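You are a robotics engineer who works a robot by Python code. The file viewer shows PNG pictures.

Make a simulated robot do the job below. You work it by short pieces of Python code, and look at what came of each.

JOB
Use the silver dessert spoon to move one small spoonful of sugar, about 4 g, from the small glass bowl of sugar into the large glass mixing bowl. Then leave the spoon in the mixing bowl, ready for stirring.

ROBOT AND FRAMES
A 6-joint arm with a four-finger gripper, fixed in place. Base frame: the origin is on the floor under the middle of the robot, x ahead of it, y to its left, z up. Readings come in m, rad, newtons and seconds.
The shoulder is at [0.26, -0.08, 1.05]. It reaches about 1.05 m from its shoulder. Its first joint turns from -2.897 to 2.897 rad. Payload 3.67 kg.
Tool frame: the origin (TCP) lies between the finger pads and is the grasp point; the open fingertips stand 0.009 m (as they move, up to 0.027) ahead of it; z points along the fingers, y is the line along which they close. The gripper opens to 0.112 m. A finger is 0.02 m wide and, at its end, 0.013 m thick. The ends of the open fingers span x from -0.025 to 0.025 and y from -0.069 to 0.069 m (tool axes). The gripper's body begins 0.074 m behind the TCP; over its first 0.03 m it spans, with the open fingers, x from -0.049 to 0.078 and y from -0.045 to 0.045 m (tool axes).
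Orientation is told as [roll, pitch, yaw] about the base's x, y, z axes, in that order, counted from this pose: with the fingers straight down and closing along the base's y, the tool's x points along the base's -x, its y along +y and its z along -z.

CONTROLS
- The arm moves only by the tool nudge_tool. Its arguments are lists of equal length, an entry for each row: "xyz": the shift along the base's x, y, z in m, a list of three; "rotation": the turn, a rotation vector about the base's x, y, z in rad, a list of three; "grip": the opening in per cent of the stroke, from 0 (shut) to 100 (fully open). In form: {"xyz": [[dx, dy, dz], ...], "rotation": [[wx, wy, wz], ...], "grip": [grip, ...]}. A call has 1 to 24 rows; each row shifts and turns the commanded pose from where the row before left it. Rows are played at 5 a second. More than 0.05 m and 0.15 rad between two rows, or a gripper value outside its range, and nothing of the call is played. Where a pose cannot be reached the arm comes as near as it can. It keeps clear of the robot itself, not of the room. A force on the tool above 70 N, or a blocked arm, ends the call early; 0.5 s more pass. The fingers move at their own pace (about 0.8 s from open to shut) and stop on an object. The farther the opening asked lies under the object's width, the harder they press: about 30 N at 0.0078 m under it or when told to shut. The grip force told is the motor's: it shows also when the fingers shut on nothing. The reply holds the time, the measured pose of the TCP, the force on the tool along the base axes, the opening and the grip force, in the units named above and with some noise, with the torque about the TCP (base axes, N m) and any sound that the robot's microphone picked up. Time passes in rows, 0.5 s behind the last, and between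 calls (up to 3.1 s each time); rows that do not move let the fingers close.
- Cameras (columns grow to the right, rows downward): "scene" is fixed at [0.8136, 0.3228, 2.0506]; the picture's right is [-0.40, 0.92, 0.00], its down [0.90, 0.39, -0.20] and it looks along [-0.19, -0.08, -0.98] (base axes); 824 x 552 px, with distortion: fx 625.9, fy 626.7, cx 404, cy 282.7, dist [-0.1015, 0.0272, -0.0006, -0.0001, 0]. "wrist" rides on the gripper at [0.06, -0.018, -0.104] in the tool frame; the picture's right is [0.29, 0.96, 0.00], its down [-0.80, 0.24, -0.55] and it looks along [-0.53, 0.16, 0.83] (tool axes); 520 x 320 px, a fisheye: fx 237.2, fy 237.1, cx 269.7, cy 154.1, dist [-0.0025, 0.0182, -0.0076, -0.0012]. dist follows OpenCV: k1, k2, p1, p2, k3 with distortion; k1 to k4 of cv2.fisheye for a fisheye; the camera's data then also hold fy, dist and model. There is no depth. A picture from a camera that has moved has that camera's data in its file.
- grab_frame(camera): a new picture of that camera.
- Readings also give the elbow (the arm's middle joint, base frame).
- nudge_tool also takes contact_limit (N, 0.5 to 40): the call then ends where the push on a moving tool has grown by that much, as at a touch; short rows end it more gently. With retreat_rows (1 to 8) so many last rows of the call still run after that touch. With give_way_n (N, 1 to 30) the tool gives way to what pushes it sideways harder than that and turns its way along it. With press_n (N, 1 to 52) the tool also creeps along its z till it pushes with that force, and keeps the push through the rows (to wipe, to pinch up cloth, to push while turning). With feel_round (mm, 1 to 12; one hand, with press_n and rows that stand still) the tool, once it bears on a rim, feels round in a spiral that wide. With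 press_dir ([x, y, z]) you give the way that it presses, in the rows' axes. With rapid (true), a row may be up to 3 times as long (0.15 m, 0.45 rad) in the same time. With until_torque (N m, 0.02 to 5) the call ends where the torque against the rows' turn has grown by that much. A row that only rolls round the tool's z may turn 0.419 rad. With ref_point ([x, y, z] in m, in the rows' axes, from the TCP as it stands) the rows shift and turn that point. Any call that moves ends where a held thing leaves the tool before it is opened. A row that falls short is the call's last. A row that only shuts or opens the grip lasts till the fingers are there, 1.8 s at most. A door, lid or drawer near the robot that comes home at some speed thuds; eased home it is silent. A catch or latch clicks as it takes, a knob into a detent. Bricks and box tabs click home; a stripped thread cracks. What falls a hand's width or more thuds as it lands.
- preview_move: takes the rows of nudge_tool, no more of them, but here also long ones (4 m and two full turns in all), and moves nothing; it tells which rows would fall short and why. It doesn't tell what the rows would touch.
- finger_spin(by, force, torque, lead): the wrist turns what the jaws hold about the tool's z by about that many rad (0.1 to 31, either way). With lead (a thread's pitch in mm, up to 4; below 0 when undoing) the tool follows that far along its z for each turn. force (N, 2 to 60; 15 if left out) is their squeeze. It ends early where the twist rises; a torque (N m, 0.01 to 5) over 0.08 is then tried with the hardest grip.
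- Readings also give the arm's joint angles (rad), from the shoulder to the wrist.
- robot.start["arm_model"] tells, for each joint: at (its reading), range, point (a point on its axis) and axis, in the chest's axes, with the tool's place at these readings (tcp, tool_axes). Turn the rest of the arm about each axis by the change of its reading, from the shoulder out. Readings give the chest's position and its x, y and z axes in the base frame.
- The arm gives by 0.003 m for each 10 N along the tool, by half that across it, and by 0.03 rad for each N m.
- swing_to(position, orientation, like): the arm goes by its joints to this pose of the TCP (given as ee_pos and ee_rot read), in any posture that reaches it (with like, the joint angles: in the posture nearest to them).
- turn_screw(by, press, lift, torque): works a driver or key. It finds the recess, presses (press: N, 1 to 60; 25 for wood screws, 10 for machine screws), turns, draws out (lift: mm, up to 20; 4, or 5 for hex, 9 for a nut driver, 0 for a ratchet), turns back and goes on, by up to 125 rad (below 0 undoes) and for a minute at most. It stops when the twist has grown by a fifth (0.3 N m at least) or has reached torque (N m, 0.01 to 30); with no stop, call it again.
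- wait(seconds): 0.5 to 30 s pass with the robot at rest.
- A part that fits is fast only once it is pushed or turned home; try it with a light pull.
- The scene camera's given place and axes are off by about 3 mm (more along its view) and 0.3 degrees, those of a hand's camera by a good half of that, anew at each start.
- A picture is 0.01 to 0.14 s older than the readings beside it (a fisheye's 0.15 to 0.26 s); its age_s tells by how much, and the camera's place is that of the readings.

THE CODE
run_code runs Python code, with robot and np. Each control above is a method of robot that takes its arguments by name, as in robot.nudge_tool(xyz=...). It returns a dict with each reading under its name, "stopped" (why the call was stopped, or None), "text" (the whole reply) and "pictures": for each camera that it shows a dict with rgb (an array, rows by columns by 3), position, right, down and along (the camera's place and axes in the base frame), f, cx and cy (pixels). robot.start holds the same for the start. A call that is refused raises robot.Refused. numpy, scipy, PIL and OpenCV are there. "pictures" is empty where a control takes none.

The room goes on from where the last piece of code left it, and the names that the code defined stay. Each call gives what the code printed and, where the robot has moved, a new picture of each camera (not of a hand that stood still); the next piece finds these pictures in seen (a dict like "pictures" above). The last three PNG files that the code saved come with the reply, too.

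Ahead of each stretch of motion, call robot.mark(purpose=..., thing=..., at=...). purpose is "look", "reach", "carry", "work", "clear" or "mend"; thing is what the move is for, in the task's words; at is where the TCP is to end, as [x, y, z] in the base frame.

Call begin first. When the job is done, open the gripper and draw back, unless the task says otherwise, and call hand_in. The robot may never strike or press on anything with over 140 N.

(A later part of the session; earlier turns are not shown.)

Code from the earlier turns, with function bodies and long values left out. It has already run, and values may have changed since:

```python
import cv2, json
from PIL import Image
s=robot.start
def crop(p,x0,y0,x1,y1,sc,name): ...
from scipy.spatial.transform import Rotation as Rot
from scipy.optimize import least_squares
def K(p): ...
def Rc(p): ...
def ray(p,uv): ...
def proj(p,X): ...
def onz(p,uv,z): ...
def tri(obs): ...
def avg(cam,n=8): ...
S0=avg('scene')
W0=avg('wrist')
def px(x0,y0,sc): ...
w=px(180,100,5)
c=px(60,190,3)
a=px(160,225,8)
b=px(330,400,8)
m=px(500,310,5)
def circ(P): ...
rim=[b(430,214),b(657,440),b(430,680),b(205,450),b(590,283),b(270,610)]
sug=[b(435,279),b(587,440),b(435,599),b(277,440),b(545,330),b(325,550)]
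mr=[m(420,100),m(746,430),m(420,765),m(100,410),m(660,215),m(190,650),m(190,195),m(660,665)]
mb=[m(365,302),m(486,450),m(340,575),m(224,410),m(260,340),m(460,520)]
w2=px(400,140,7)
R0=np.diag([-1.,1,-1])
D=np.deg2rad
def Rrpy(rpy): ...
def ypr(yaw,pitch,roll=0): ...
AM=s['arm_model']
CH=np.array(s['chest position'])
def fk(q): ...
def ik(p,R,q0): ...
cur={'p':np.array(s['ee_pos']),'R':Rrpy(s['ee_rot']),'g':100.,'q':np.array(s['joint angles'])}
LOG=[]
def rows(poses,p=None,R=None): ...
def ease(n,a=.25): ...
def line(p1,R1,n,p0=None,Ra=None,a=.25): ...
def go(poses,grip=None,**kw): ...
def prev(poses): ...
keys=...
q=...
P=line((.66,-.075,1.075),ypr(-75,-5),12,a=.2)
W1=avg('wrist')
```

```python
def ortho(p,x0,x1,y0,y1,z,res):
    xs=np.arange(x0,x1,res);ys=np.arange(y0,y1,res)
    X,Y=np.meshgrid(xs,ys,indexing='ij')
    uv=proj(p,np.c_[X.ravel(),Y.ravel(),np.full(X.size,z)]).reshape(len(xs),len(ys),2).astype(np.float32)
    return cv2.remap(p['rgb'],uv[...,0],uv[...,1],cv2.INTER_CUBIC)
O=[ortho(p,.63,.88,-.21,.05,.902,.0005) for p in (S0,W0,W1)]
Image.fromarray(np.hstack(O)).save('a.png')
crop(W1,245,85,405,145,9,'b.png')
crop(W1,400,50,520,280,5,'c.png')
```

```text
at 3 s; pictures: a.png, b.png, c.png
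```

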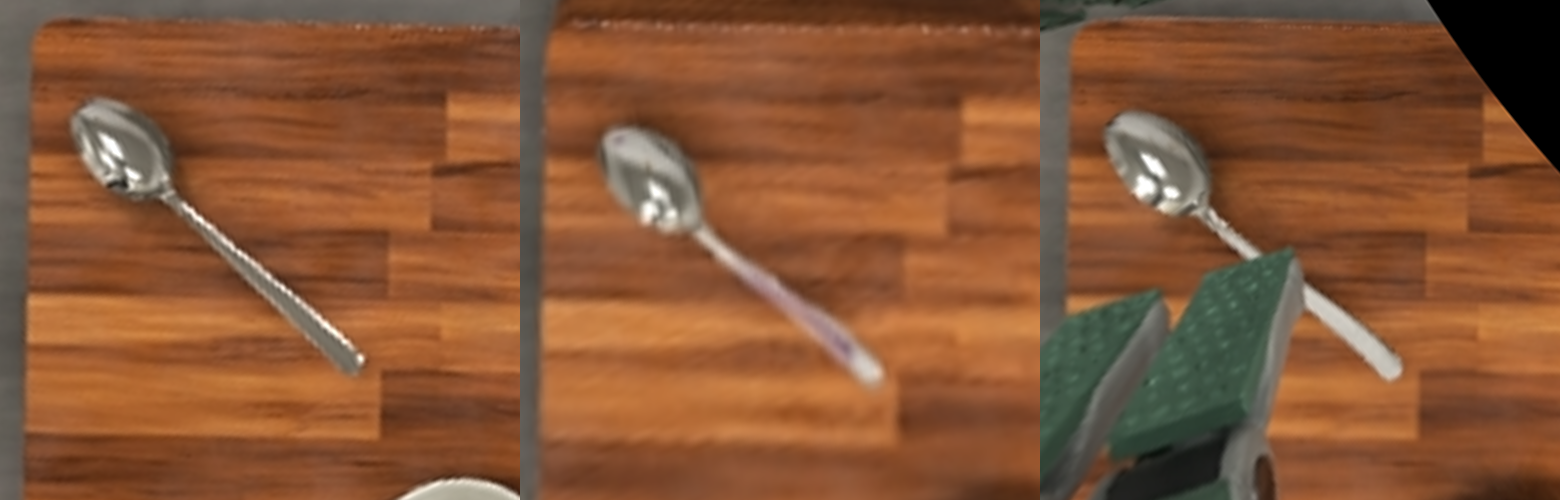

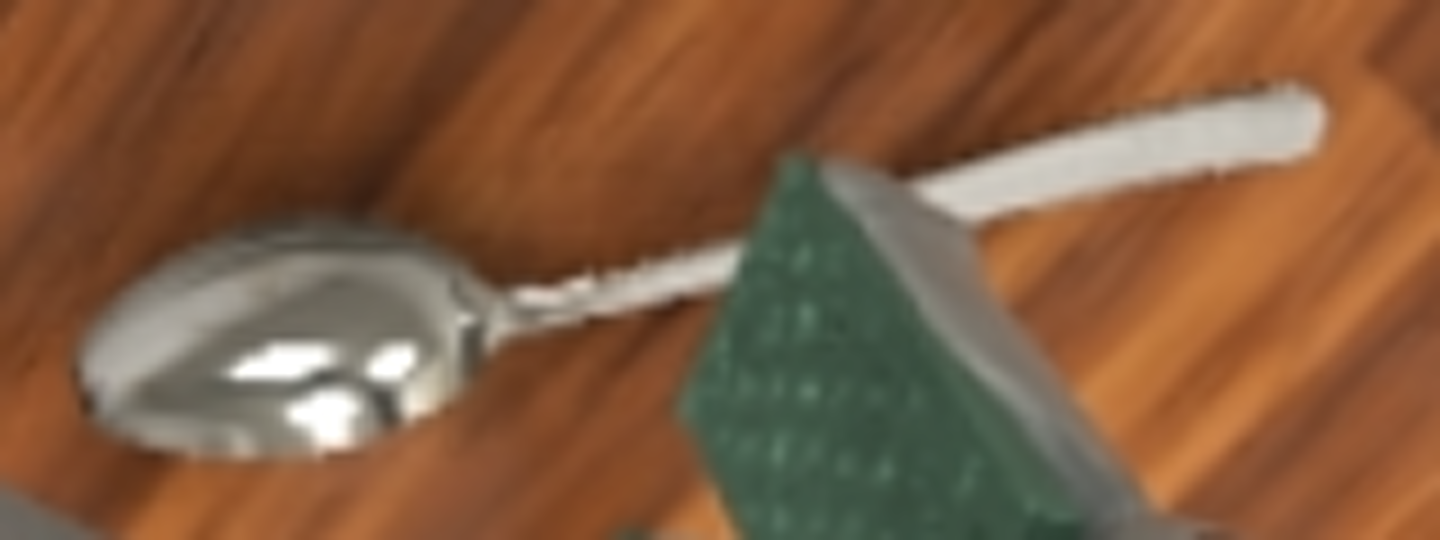

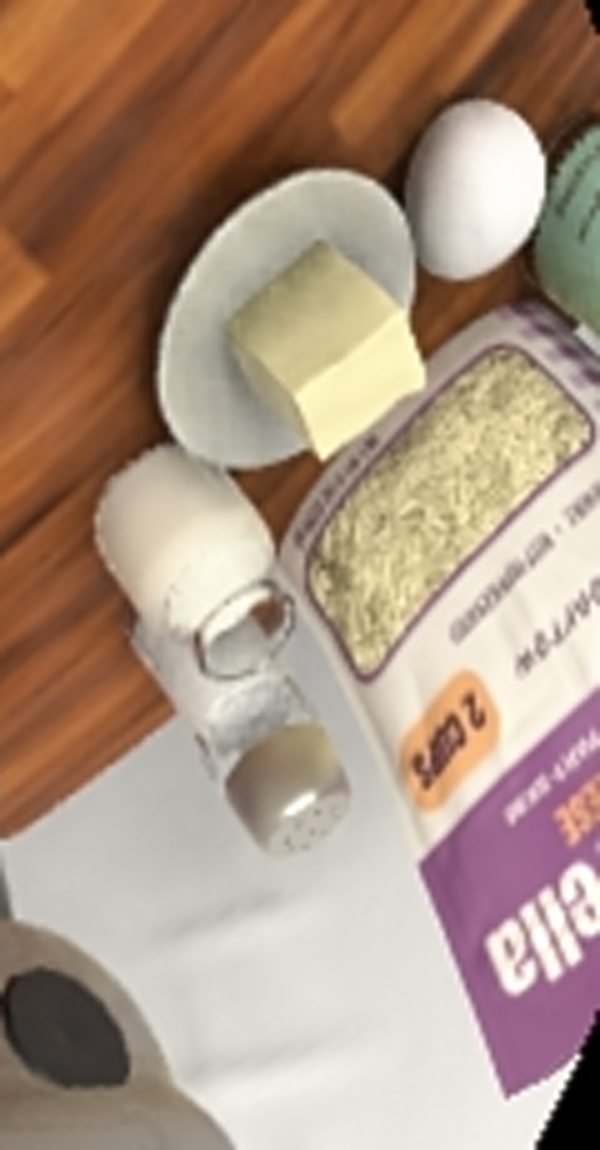

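```python
def wood(im):
    f=im.astype(float);return (f[...,0]>1.45*f[...,1])&(f[...,0]>2*f[...,2])&(f[...,0]>40)
def hp(im):
    g=np.log(im.astype(np.float32).sum(2)+30);return cv2.GaussianBlur(g,(0,0),1.2)-cv2.GaussianBlur(g,(0,0),8)
def match(Sp,Wp,h=16,step=14):
    x0,y0,res=.63,-.21,.001
    A=ortho(Sp,x0,1.08,y0,.41,.902,res);B=ortho(Wp,x0,1.08,y0,.41,.902,res)
    ok=cv2.erode((wood(A)&wood(B)).astype(np.uint8),np.ones((5,5)))
    a_,b_=hp(A),hp(B);out=[];m_=7
    for i in range(h+m_,A.shape[0]-h-m_,step):
        for j in range(h+m_,A.shape[1]-h-m_,step):
            if ok[i-h:i+h+1,j-h:j+h+1].mean()<.99: continue
            C=cv2.matchTemplate(b_[i-h-m_:i+h+m_+1,j-h-m_:j+h+m_+1],a_[i-h:i+h+1,j-h:j+h+1],cv2.TM_CCOEFF_NORMED)
            u,v=np.unravel_index(C.argmax(),C.shape)
            if C.max()<.8 or min(u,v)<1 or max(u,v)>2*m_-1: continue
            cu=2*C[u,v]-C[u-1,v]-C[u+1,v];cv_=2*C[u,v]-C[u,v-1]-C[u,v+1]
            if cv_<.02: continue
            du=(C[u+1,v]-C[u-1,v])/2/cu;dv=(C[u,v+1]-C[u,v-1])/2/cv_
            Xa=[x0+i*res,y0+j*res,.902];Xb=[x0+(i+u-m_+du)*res,y0+(j+v-m_+dv)*res,.902]
            out.append((proj(Sp,Xa)[0],proj(Wp,Xb)[0]))
    return np.array(out)
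def adj(p,x):
    q=dict(p);R=Rc(p);q['position']=p['position']+R@x[:3];R=R@Rot.from_rotvec(x[3:]).as_matrix()
    q['right'],q['down'],q['along']=R.T;return q
MS=[(W0,match(S0,W0)),(W1,match(S0,W1))];print([len(m_[1]) for m_ in MS])
def BA():
    global CAL,ZB
    def f(x):
        r=[x[:3]/[.003,.003,.005],x[3:6]/D(.3),x[6:9]/.0017,x[9:12]/D(.17),x[13:]/np.tile([.0003]*3+[.001]*3,len(MS))]
        Sa=adj(S0,x[:6])
        for k,(Wp,M) in enumerate(MS):
            Wa=adj(Wp,x[6:12]+x[13+6*k:19+6*k]); r.append(((onz(Sa,M[:,0],x[12])-onz(Wa,M[:,1],x[12]))[:,:2]/.0007).ravel())
        return np.concatenate(r)
    x=np.zeros(13+6*len(MS));x[12]=.902
    o=least_squares(f,x,loss='soft_l1',f_scale=2,x_scale=.001);CAL=o.x;ZB=o.x[12]
    print(o.x[:13],np.sqrt(np.diag(np.linalg.inv(o.jac.T@o.jac)))[:13],np.sqrt(np.mean(o.fun[13+6*len(MS):]**2)))
BA()
def cS(p): return adj(p,CAL[:6])
def cW(p):
    for k,(Wp,M) in enumerate(MS):
        if Wp is p: return adj(p,CAL[6:12]+CAL[13+6*k:19+6*k])
    return adj(p,CAL[6:12])
w1=px(245,85,9)
tip=tri([(cW(W0),w(206,266)),(cS(S0),a(297,152)),(cW(W1),w1(76,385))]);end=tri([(cW(W0),w(441,543)),(cS(S0),a(560,888)),(cW(W1),w1(1326,118))]);print(tip,end)
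w3=px(400,50,5)
print('milk',tri([(cW(W1),w3(245,630)),(cS(S0),c(354,625))]),'salt',tri([(cW(W1),w3(308,822)),(cS(S0),c(250,692))]),'bag',tri([(cW(W1),w3(508,1098)),(cS(S0),c(165,765))]))
def ortho2(p,o,e1,e2,r1,r2,res):
    U,V=np.meshgrid(np.arange(*r1,res),np.arange(*r2,res))
    uv=proj(p,np.array(o)+U.reshape(-1,1)*e1+V.reshape(-1,1)*e2).reshape(*U.shape,2).astype(np.float32)
    return cv2.remap(p['rgb'],uv[...,0],uv[...,1],cv2.INTER_CUBIC)
def grid(im,r1,r2,res,st=.01):
    im=im.copy();ov=im.copy()
    for u in np.arange(np.ceil(r1[0]/st-1e-6)*st,r1[1],st):
        X=int(round((u-r1[0])/res));cv2.line(ov,(X,0),(X,im.shape[0]),(0,255,255) if abs(u)>1e-6 else (255,255,0),1);cv2.putText(im,'%d'%round(u*1000),(X+2,11),0,.36,(255,255,0));cv2.putText(ov,'%d'%round(u*1000),(X+2,11),0,.36,(255,255,0))
    for v in np.arange(np.ceil(r2[0]/st-1e-6)*st,r2[1],st):
        Y=int(round((v-r2[0])/res));cv2.line(ov,(0,Y),(im.shape[1],Y),(0,255,255) if abs(v)>1e-6 else (255,255,0),1);cv2.putText(im,'%d'%round(v*1000),(1,Y-2),0,.36,(255,255,0));cv2.putText(ov,'%d'%round(v*1000),(1,Y-2),0,.36,(255,255,0))
    return cv2.addWeighted(im,.65,ov,.35,0)
E=end[0].copy();E[2]=ZB;e1=tip[0]-end[0];e1[2]=0;print(np.linalg.norm(e1));e1/=np.linalg.norm(e1);e2=np.cross(e1,[0,0,1.]);print(np.degrees(np.arctan2(e1[1],e1[0])))
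r1,r2,res=(-.01,.21),(-.035,.035),.00015
Image.fromarray(np.vstack([grid(ortho2(p,E,e1,e2,r1,r2,res),r1,r2,res) for p in (cS(S0),cW(W0),cW(W1))])).save('a.png')
for p in (cS(S0),cW(W0),cW(W1)): d=p['position']-E;print(d@e1,d@e2,d[2])
```

```text
[27, 21]
[-0.0005  0.0005 -0.0007 -0.0002 -0.0006 -0.003   0.0006  0.0001  0.0002  0.0014  0.0007  0.0007  0.9006] [0.0027 0.0027 0.0042 0.0025 0.0024 0.0027 0.0009 0.0014 0.0013 0.0015 0.002  0.0023 0.0026] 0.29037843261952007
(array([ 0.686 , -0.1651,  0.9136]), [np.float64(0.0002493797589224733), np.float64(0.0007548288316349661), np.float64(0.0005907652306080288)]) (array([ 0.8172, -0.0302,  0.9034]), [np.float64(0.000557793585446618), np.float64(0.0004363051373388786), np.float64(0.00023840302360535477)])
milk (array([ 0.9517, -0.0468,  0.9644]), [np.float64(0.000542315977858394), np.float64(0.0005423159778584254)]) salt (array([ 1.0038, -0.0689,  1.0055]), [np.float64(0.0006236564192230842), np.float64(0.0006236564192230672)]) bag (array([ 1.0345, -0.053 ,  1.1129]), [np.float64(0.000486308104780559), np.float64(0.00048630810478051865)])
0.18820001033187927
-134.1907594959738
-0.25099998167208704 0.24792031097949144 1.150660061035176
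0.36079604327635173 0.20402773731119153 0.3956148515800473
0.12138350064595028 0.14988443720187014 0.27197469266732677
at 3 s; pictures: a.png
```

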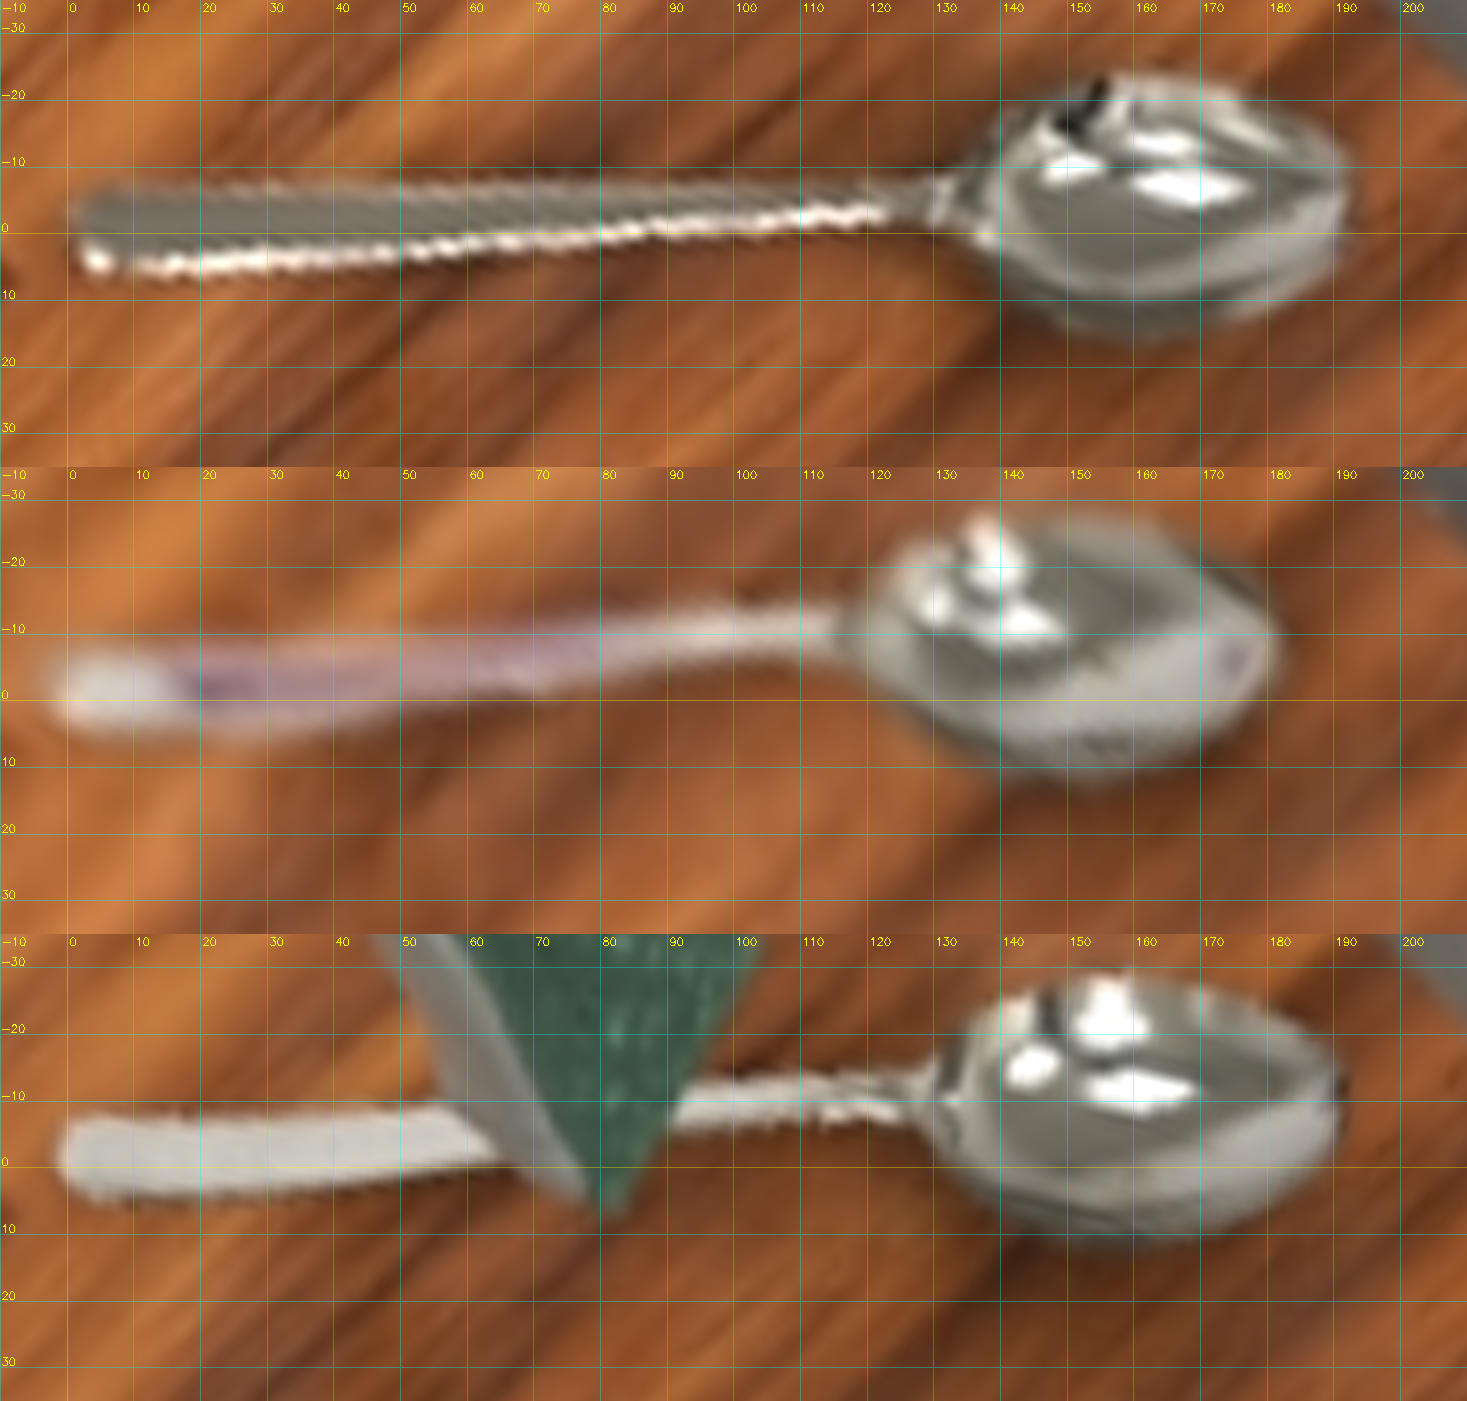

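```python
G=E+e1*.0615+[0,0,.0318];RG=ypr(-134.2,-11);print(G)
robot.mark(purpose="reach",thing="silver dessert spoon",at=G.tolist())
P=line(G+[0,0,.035],RG,10,a=.2)
u=ease(10,.2)
P=[(p+[0,0,.02*np.sin(np.pi*t)],R) for (p,R),t in zip(P,u)]
r=go(P,grip=np.linspace(52,27,10))
W2=avg('wrist');S2=avg('scene')
crop(W2,130,0,430,260,5,'b.png')
MS.append((W2,match(S0,W2,step=10)));print(len(MS[-1][1]));BA()
E[2]=ZB
Image.fromarray(np.vstack([grid(ortho2(p,E,e1,e2,r1,r2,res),r1,r2,res) for p in (cS(S0),cW(W1),cW(W2))])).save('a.png')
for p in (cS(S0),cW(W1),cW(W2)): d=p['position']-E;print(d@e1,d@e2,d[2])
```

```text
[ 0.7743 -0.0743  0.9324]
clock: 6.0
ee_pos: [0.7734, -0.0731, 0.9691]
ee_rot: [-0.007, -0.196, -2.341]
force: [-0.3, 0.3, 0.4]
wrist_torque: [0.0, -0.01, 0.03]
grip_width: 0.0304
grasp_force: 0.0
joint angles: [-0.197, 0.464, 0.0, 1.819, -0.124, 1.028, 2.611]
elbow: [0.479, -0.0345, 1.4119]
joints allow a turn about the tool's z of: [0.349, -5.585]
chest position: [0.2605, 0.0008, 1.0495]
chest axes: [[1.0, 0.0, -0.0016], [0.0, 1.0, 0.0002], [0.0016, -0.0002, 1.0]]
err [-0.0009  0.0012  0.0017] [ 0.0019  0.0077 -0.0001]
7
[-0.0005  0.0004 -0.0005  0.     -0.0004 -0.0033  0.0008  0.0002 -0.      0.0012  0.0014  0.0004  0.9016] [0.0027 0.0027 0.0037 0.0023 0.0024 0.0027 0.0008 0.0013 0.0013 0.0015 0.0019 0.0023 0.002 ] 0.30945861677537073
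-0.25089090856769153 0.24793016004814192 1.1494729562928816
0.1211726409324696 0.150015763041073 0.27119189930204346
-0.01708444571708999 0.017917027148545057 0.1575879040790653
at 6 s; pictures: scene, wrist, b.png, a.png
```

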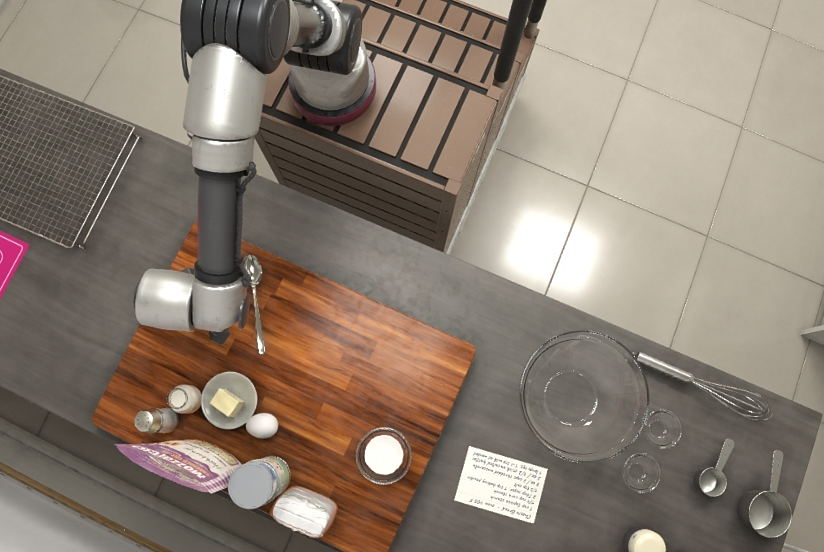

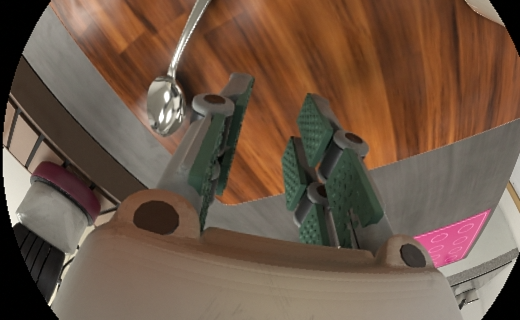

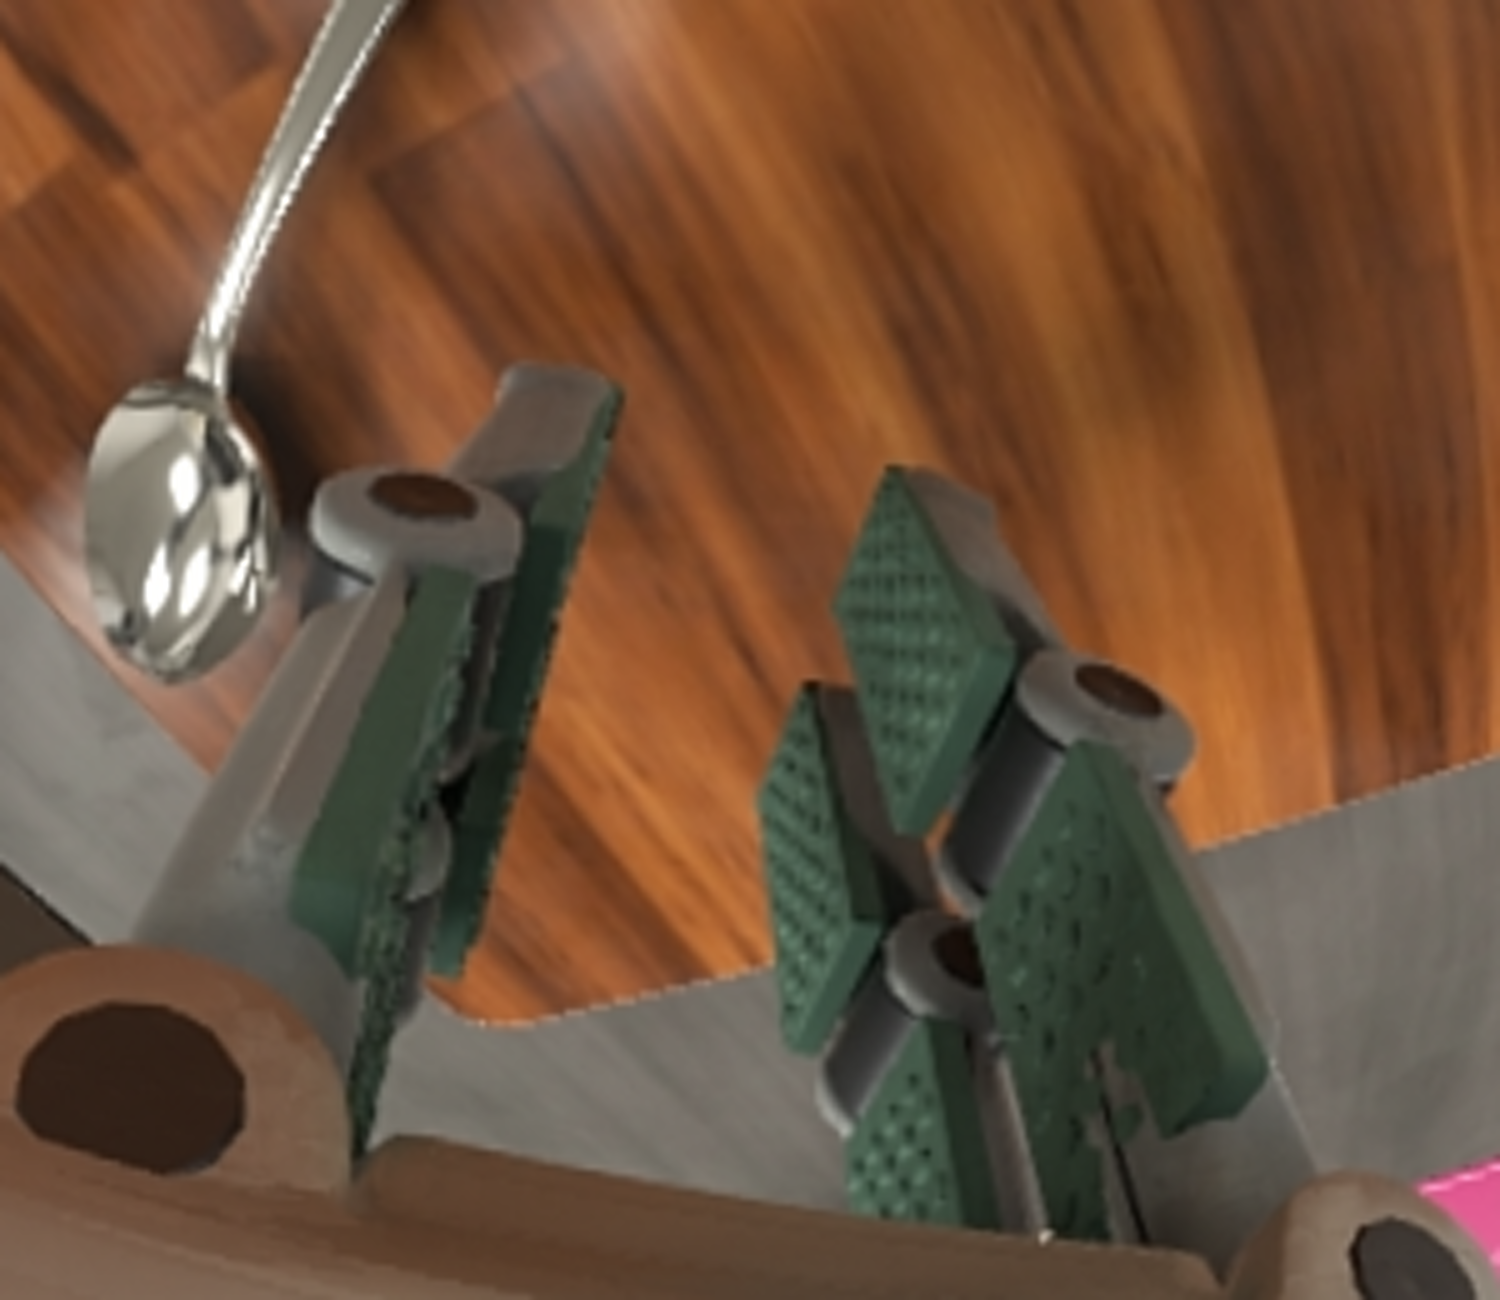

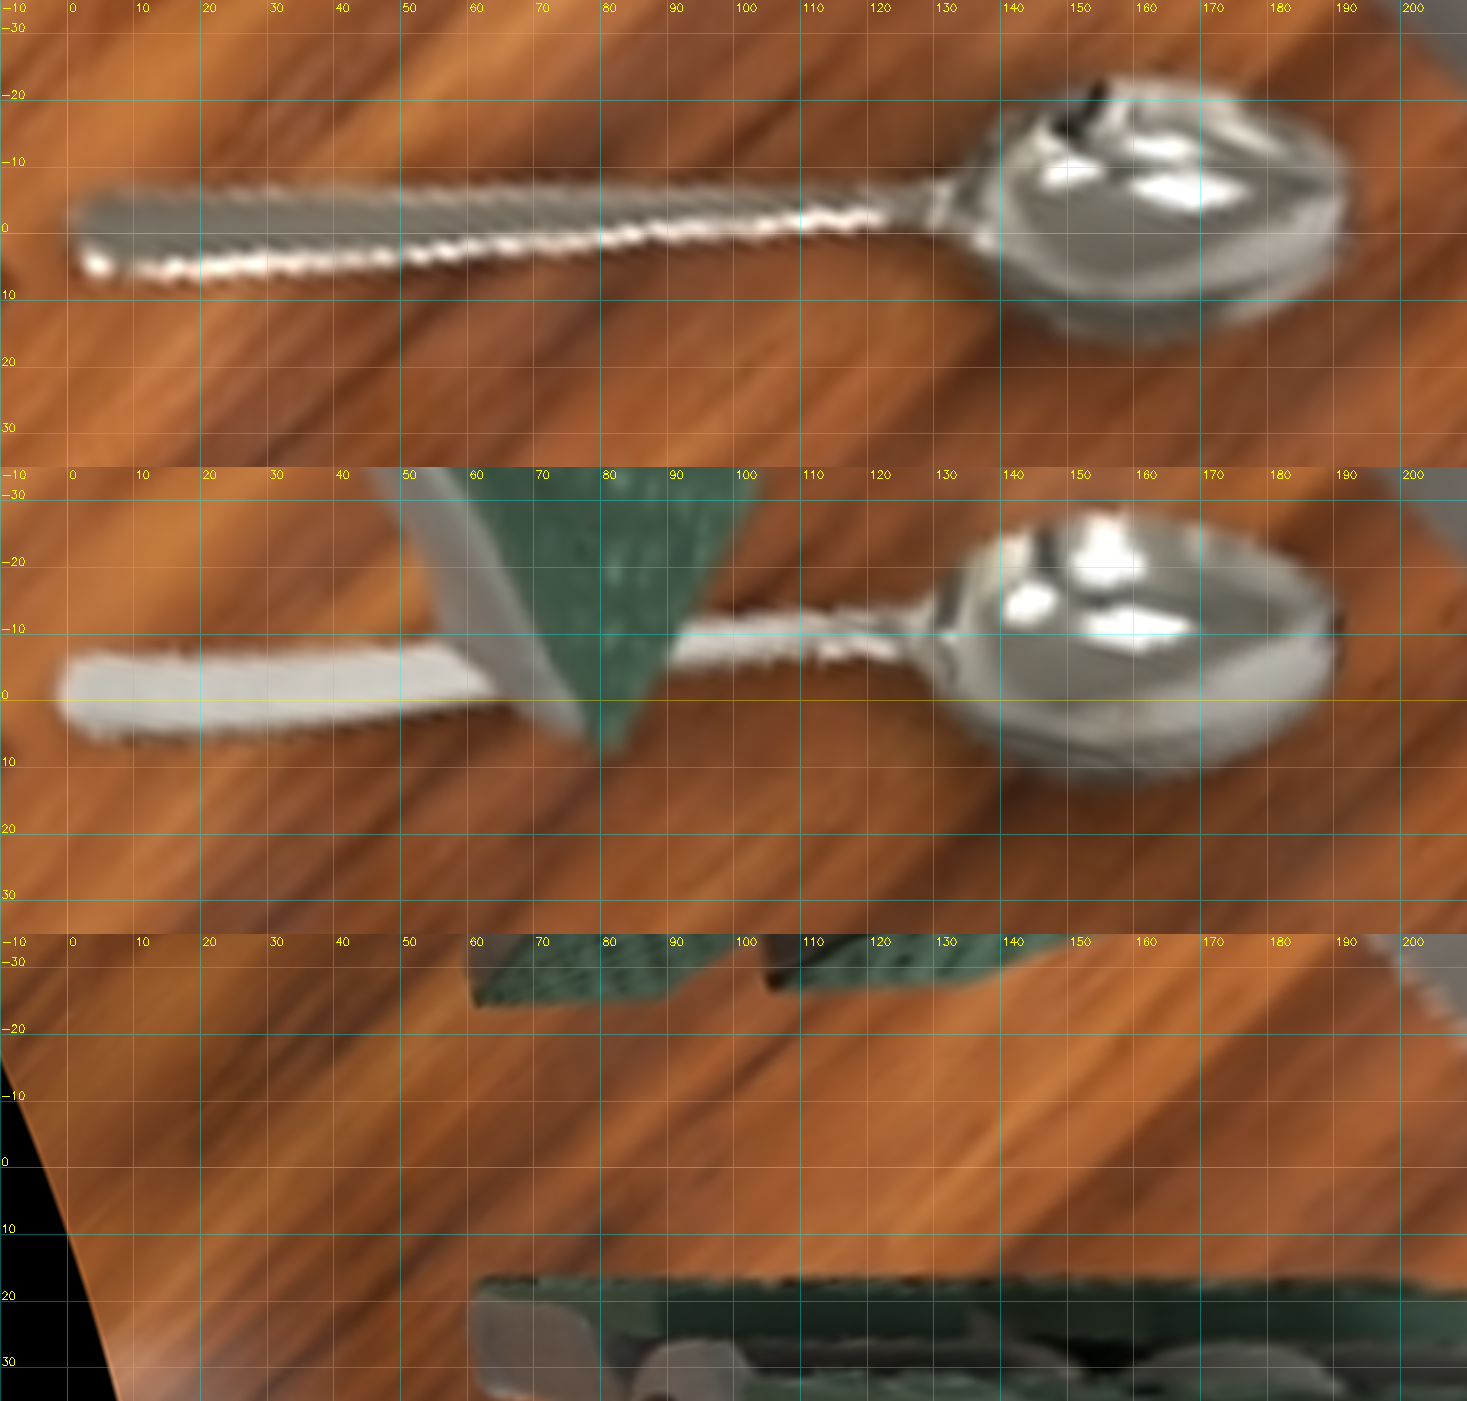

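```python
S2b=avg('scene');W2b=avg('wrist')
print(np.abs(S2b['rgb'].astype(int)-S2['rgb']).max(),np.abs(W2b['rgb'].astype(int)-W2['rgb']).max())
d=np.clip(np.abs(S2b['rgb'].astype(int)-S0['rgb'])*4,0,255).astype(np.uint8);crop(d,0,0,824,552,1.6,'a.png')
crop(S2b,200,240,320,365,8,'b.png')
crop(W2b,130,0,250,150,7,'c.png')
```

```text
2 9
at 6 s; pictures: a.png, b.png, c.png
```

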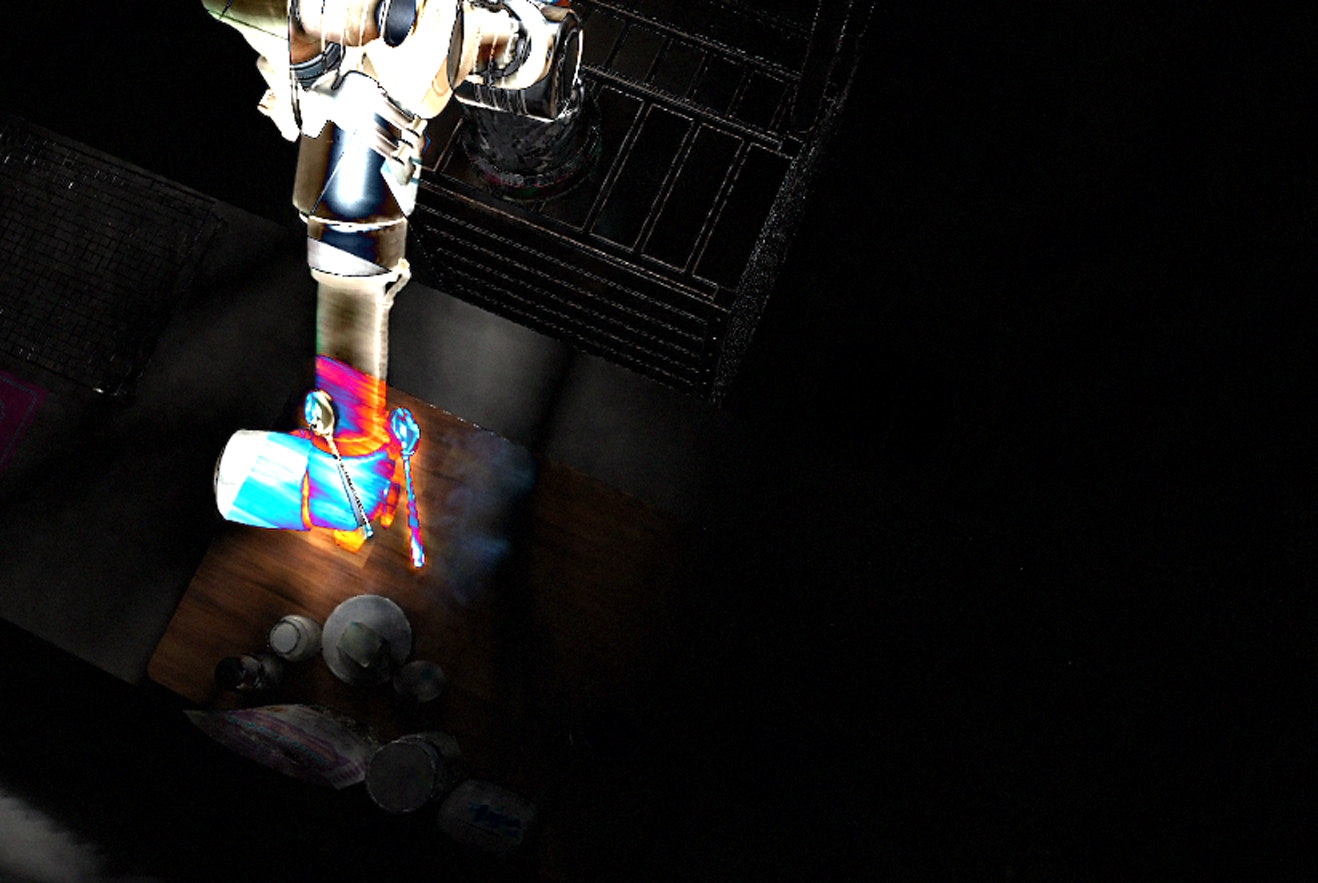

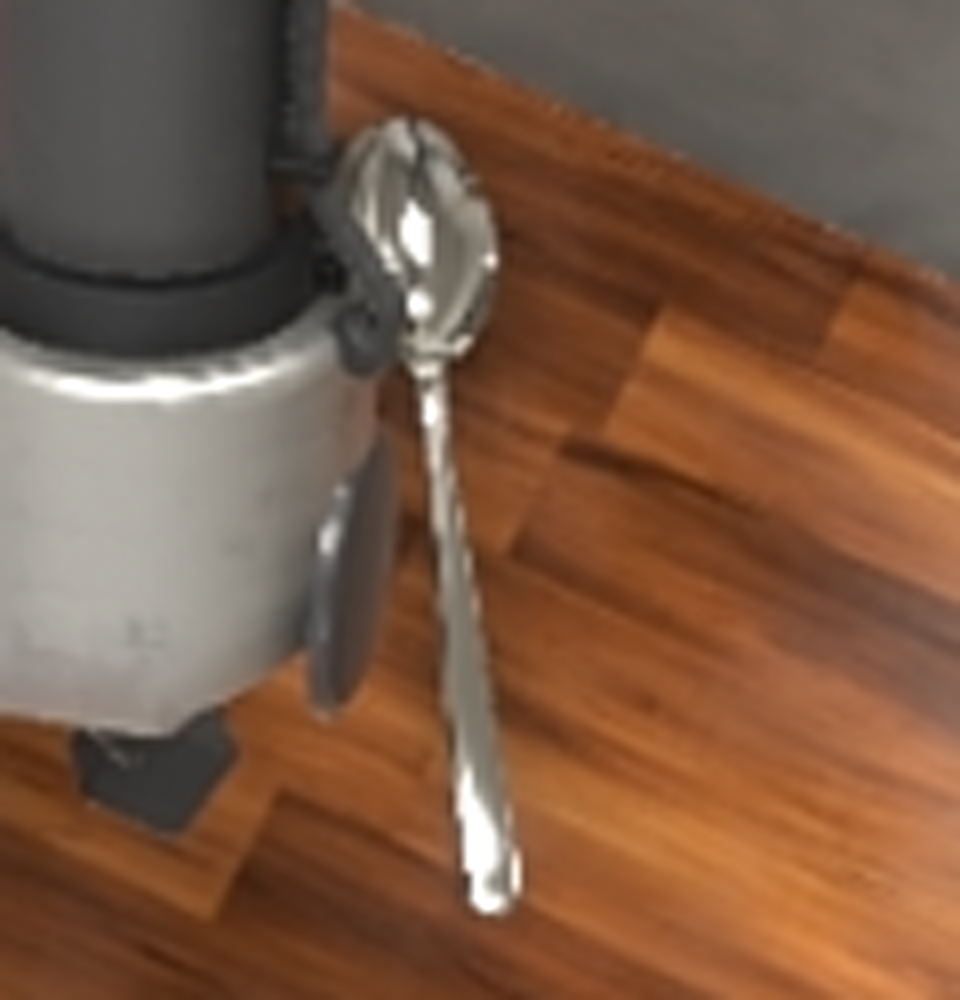

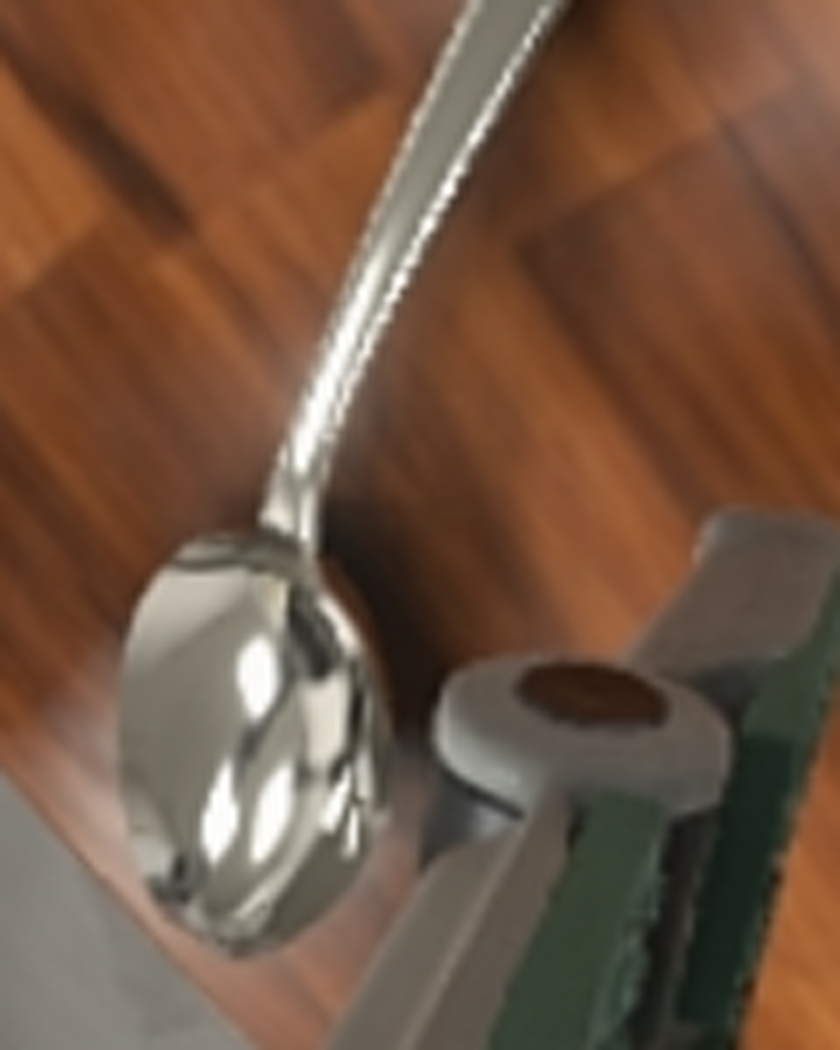

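```python
a2=px(200,240,8);w4=px(130,0,7)
tip2=tri([(cS(S2b),a2(405,116)),(cW(W2),w4(232,960))]);print(tip2)
end2=onz(cS(S2b),a2(492,915),ZB+.002)[0];tp=onz(cS(S2b),a2(405,116),ZB+.0125)[0];print(end2,tp,np.linalg.norm(tp-end2))
E=end2.copy();E[2]=ZB;e1=tp-end2;e1[2]=0;e1/=np.linalg.norm(e1);e2=np.cross(e1,[0,0,1.]);yaw0=np.degrees(np.arctan2(e1[1],e1[0]));print(yaw0)
ez=np.array([0,0,1.])
Image.fromarray(np.vstack([grid(ortho2(p,E,e1,e2,r1,r2,res),r1,r2,res) for p in (cS(S2b),cW(W2))]+[grid(ortho2(cW(W2),E,e1,-ez,r1,(-.05,.02),res),r1,(-.05,.02),res)])).save('a.png')
for p in (cS(S0),cW(W2)): d=p['position']-E;print(d@e1,d@e2,d[2])
# finger corners in the tool frame
def toolcam(p,mp,mR):
    q=dict(p);q['position']=mR.T@(p['position']-mp);q['right'],q['down'],q['along']=(mR.T@Rc(p)).T;return q
T2=toolcam(cW(W2),cur['mp'],cur['mR']);print(T2['position'])
w5=px(130,0,5)
for uv in [w5(890,466),w5(832,605),w5(808,683),w5(756,800)]:
    d=ray(T2,uv)[0];print(T2['position']+d*(.0152-T2['position'][1])/d[1])
for uv,x in [(w5(890,466),.025),(w5(832,605),.005),(w5(808,683),-.005),(w5(756,800),-.025),(w5(626,388),.025)]:
    d=ray(T2,uv)[0];print(T2['position']+d*(x-T2['position'][0])/d[0])
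```

```text
(array([ 0.6625, -0.0653,  0.9103]), [np.float64(0.003661349900377952), np.float64(0.003661349900377949)])
[0.823  0.0393 0.9036] [ 0.6628 -0.0602  0.9141] 0.18891970301614944
-148.16686834828388
-0.14192391085440997 0.24521540790874358 1.1494729562928816
0.02940892009875374 -0.03445683671801943 0.1575879040790653
[ 0.0593 -0.0171 -0.1035]
[0.0251 0.0152 0.0218]
[0.0061 0.0152 0.0236]
[-0.0033  0.0152  0.0207]
[-0.023   0.0152  0.0233]
[0.025  0.0153 0.0223]
[0.005  0.0159 0.0263]
[-0.005   0.0161  0.0241]
[-0.025   0.016   0.0264]
[ 0.025  -0.0151  0.0225]
at 6 s; pictures: a.png
```

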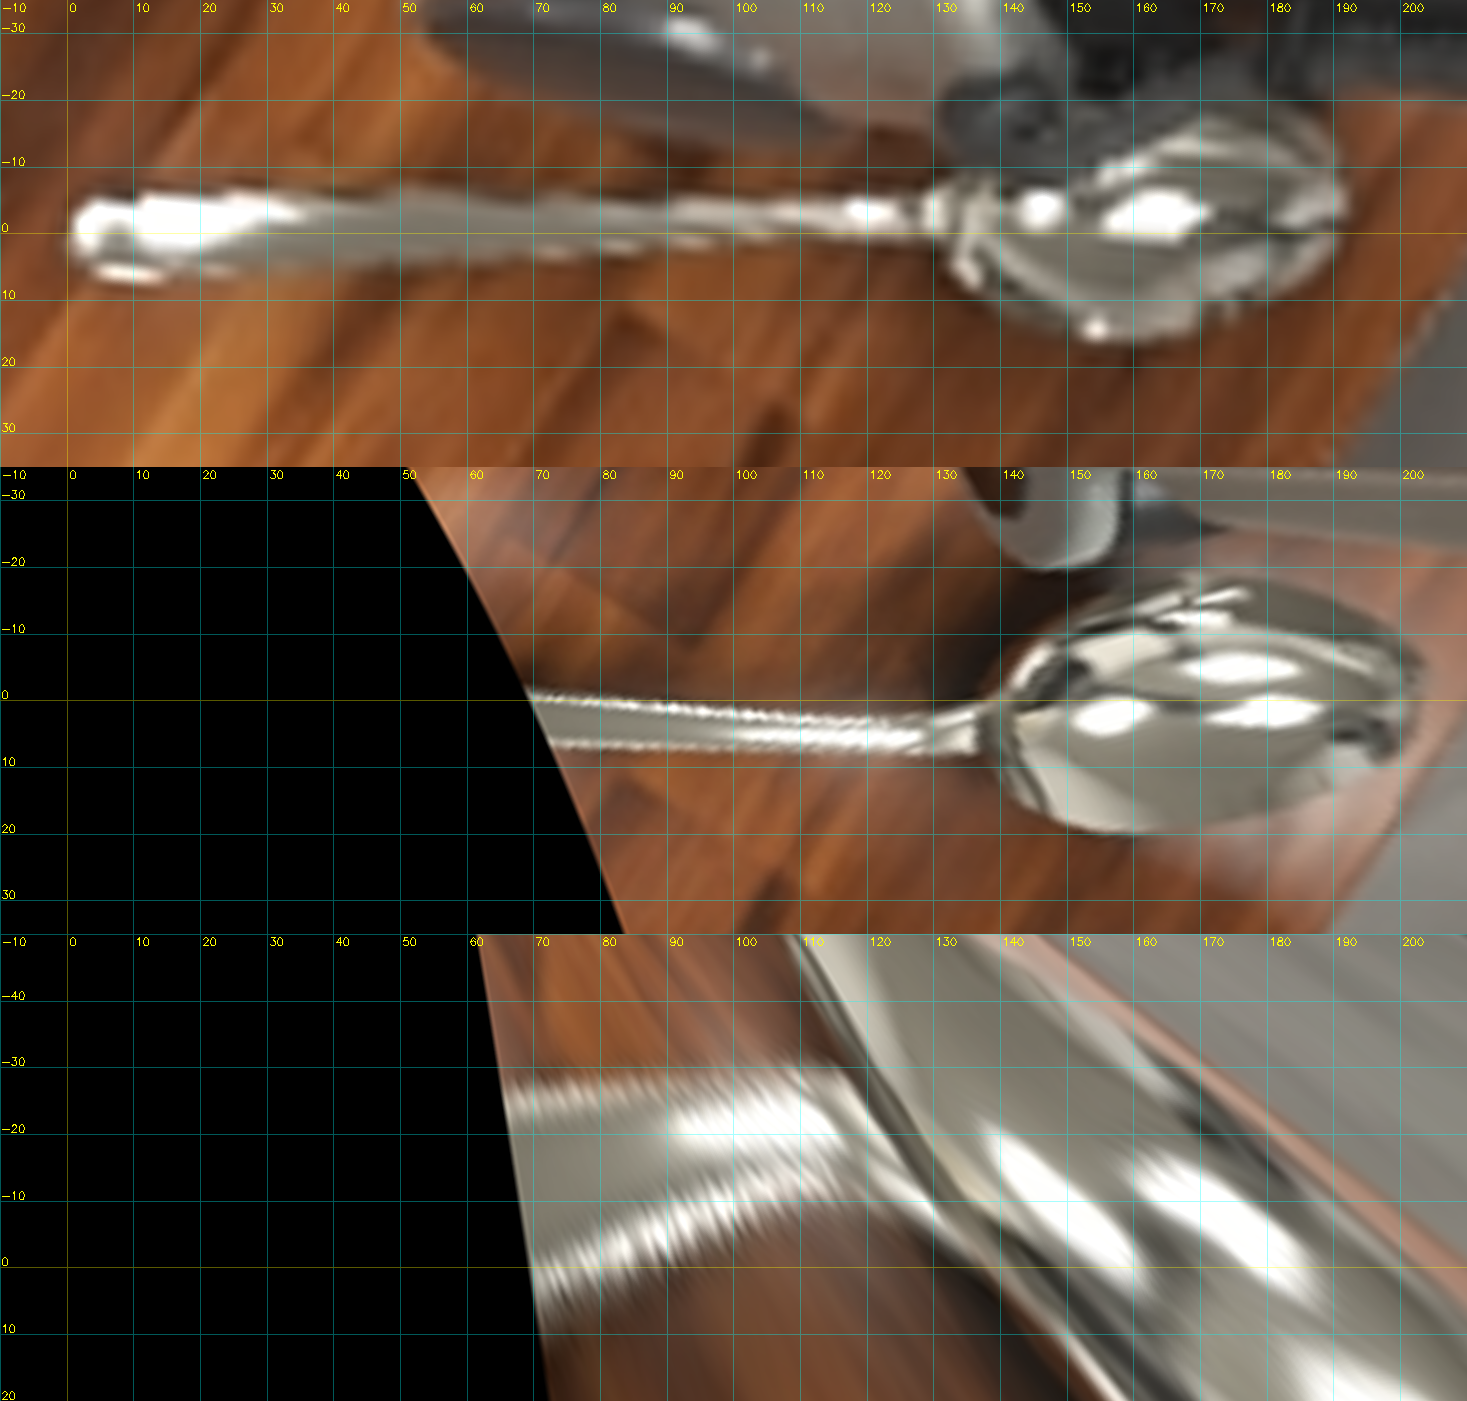

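```python
G=E+e1*.0625+[0,0,.030];print(G)
for y in (-148.2,-146,-145,-144):
    print(y,ik(G,ypr(y,-11),cur['q']))
    prev([(G+[0,0,.03],ypr(y,-11)),(G,ypr(y,-11))])
```

```text
[0.7699 0.0064 0.9316]
-148.2 (array([-0.3219,  0.5458,  0.    ,  1.7889, -0.0517,  0.9953,  2.9407]), np.float64(2.5124420678658355e-09))
every row is in reach
-146 (array([-0.3249,  0.5444,  0.    ,  1.7927, -0.0596,  0.9914,  2.9104]), np.float64(2.5179810160624135e-09))
every row is in reach
-145 (array([-0.3262,  0.5438,  0.    ,  1.7944, -0.0633,  0.9896,  2.8966]), np.float64(2.5304635727979884e-09))
every row is in reach
-144 (array([-0.3276,  0.5431,  0.    ,  1.7962, -0.0669,  0.9876,  2.8828]), np.float64(2.55183758277899e-09))
every row is in reach
at 6 s; pictures: scene, wrist
```

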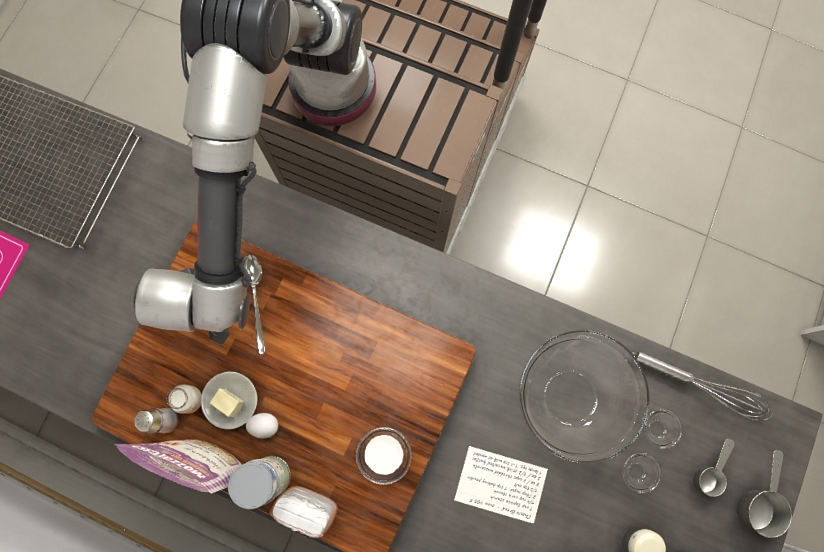

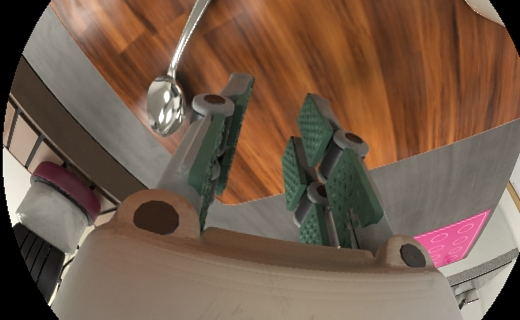

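```python
RG=ypr(-147.8,-11)
robot.mark(purpose="reach",thing="silver dessert spoon",at=G.tolist())
P=line(G+[0,0,.020],RG,6,a=.3);u=ease(6,.3)
P=[(p+[0,0,.004*np.sin(np.pi*t)],R) for (p,R),t in zip(P,u)]
r=go(P,grip=27)
W3=avg('wrist');S3=avg('scene')
crop(W3,130,0,430,260,5,'b.png')
MS.append((W3,match(S0,W3,step=10)));print(len(MS[-1][1]));BA()
E[2]=ZB
Image.fromarray(np.vstack([grid(ortho2(p,E,e1,e2,r1,r2,res),r1,r2,res) for p in (cS(S2),cW(W2),cW(W3))])).save('a.png')
for p in (cS(S0),cW(W2),cW(W3)): d=p['position']-E;print(d@e1,d@e2,d[2])
```

```text
clock: 7.8
ee_pos: [0.769, 0.0077, 0.9526]
ee_rot: [0.003, -0.192, -2.582]
force: [-0.4, -0.1, -0.3]
wrist_torque: [0.03, 0.01, 0.01]
grip_width: 0.0304
grasp_force: 0.0
joint angles: [-0.325, 0.506, 0.0, 1.782, -0.054, 1.038, 2.937]
elbow: [0.4901, -0.0023, 1.403]
joints allow a turn about the tool's z of: [0.0, -5.934]
chest position: [0.2605, 0.001, 1.0495]
chest axes: [[1.0, 0.0001, -0.0016], [-0.0001, 1.0, 0.0], [0.0016, 0.0, 1.0]]
err [-0.0009  0.0013  0.001 ] [-0.0025 -0.0016 -0.0018]
10
[-0.0014  0.0006  0.0005 -0.0007 -0.0011  0.      0.0006  0.0009  0.0009  0.0005  0.0006  0.0036  0.9026] [0.0027 0.0027 0.0033 0.0023 0.0024 0.0025 0.0007 0.0013 0.0013 0.0015 0.0018 0.002  0.0019] 0.7605573403265
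-0.14176187125129092 0.24437818175495554 1.1473630058019308
0.030416122648961735 -0.03495309210435197 0.15635800145647683
-0.014354607248345867 0.017869474716813986 0.14037983864295056
at 8 s; pictures: scene, wrist, b.png, a.png
```

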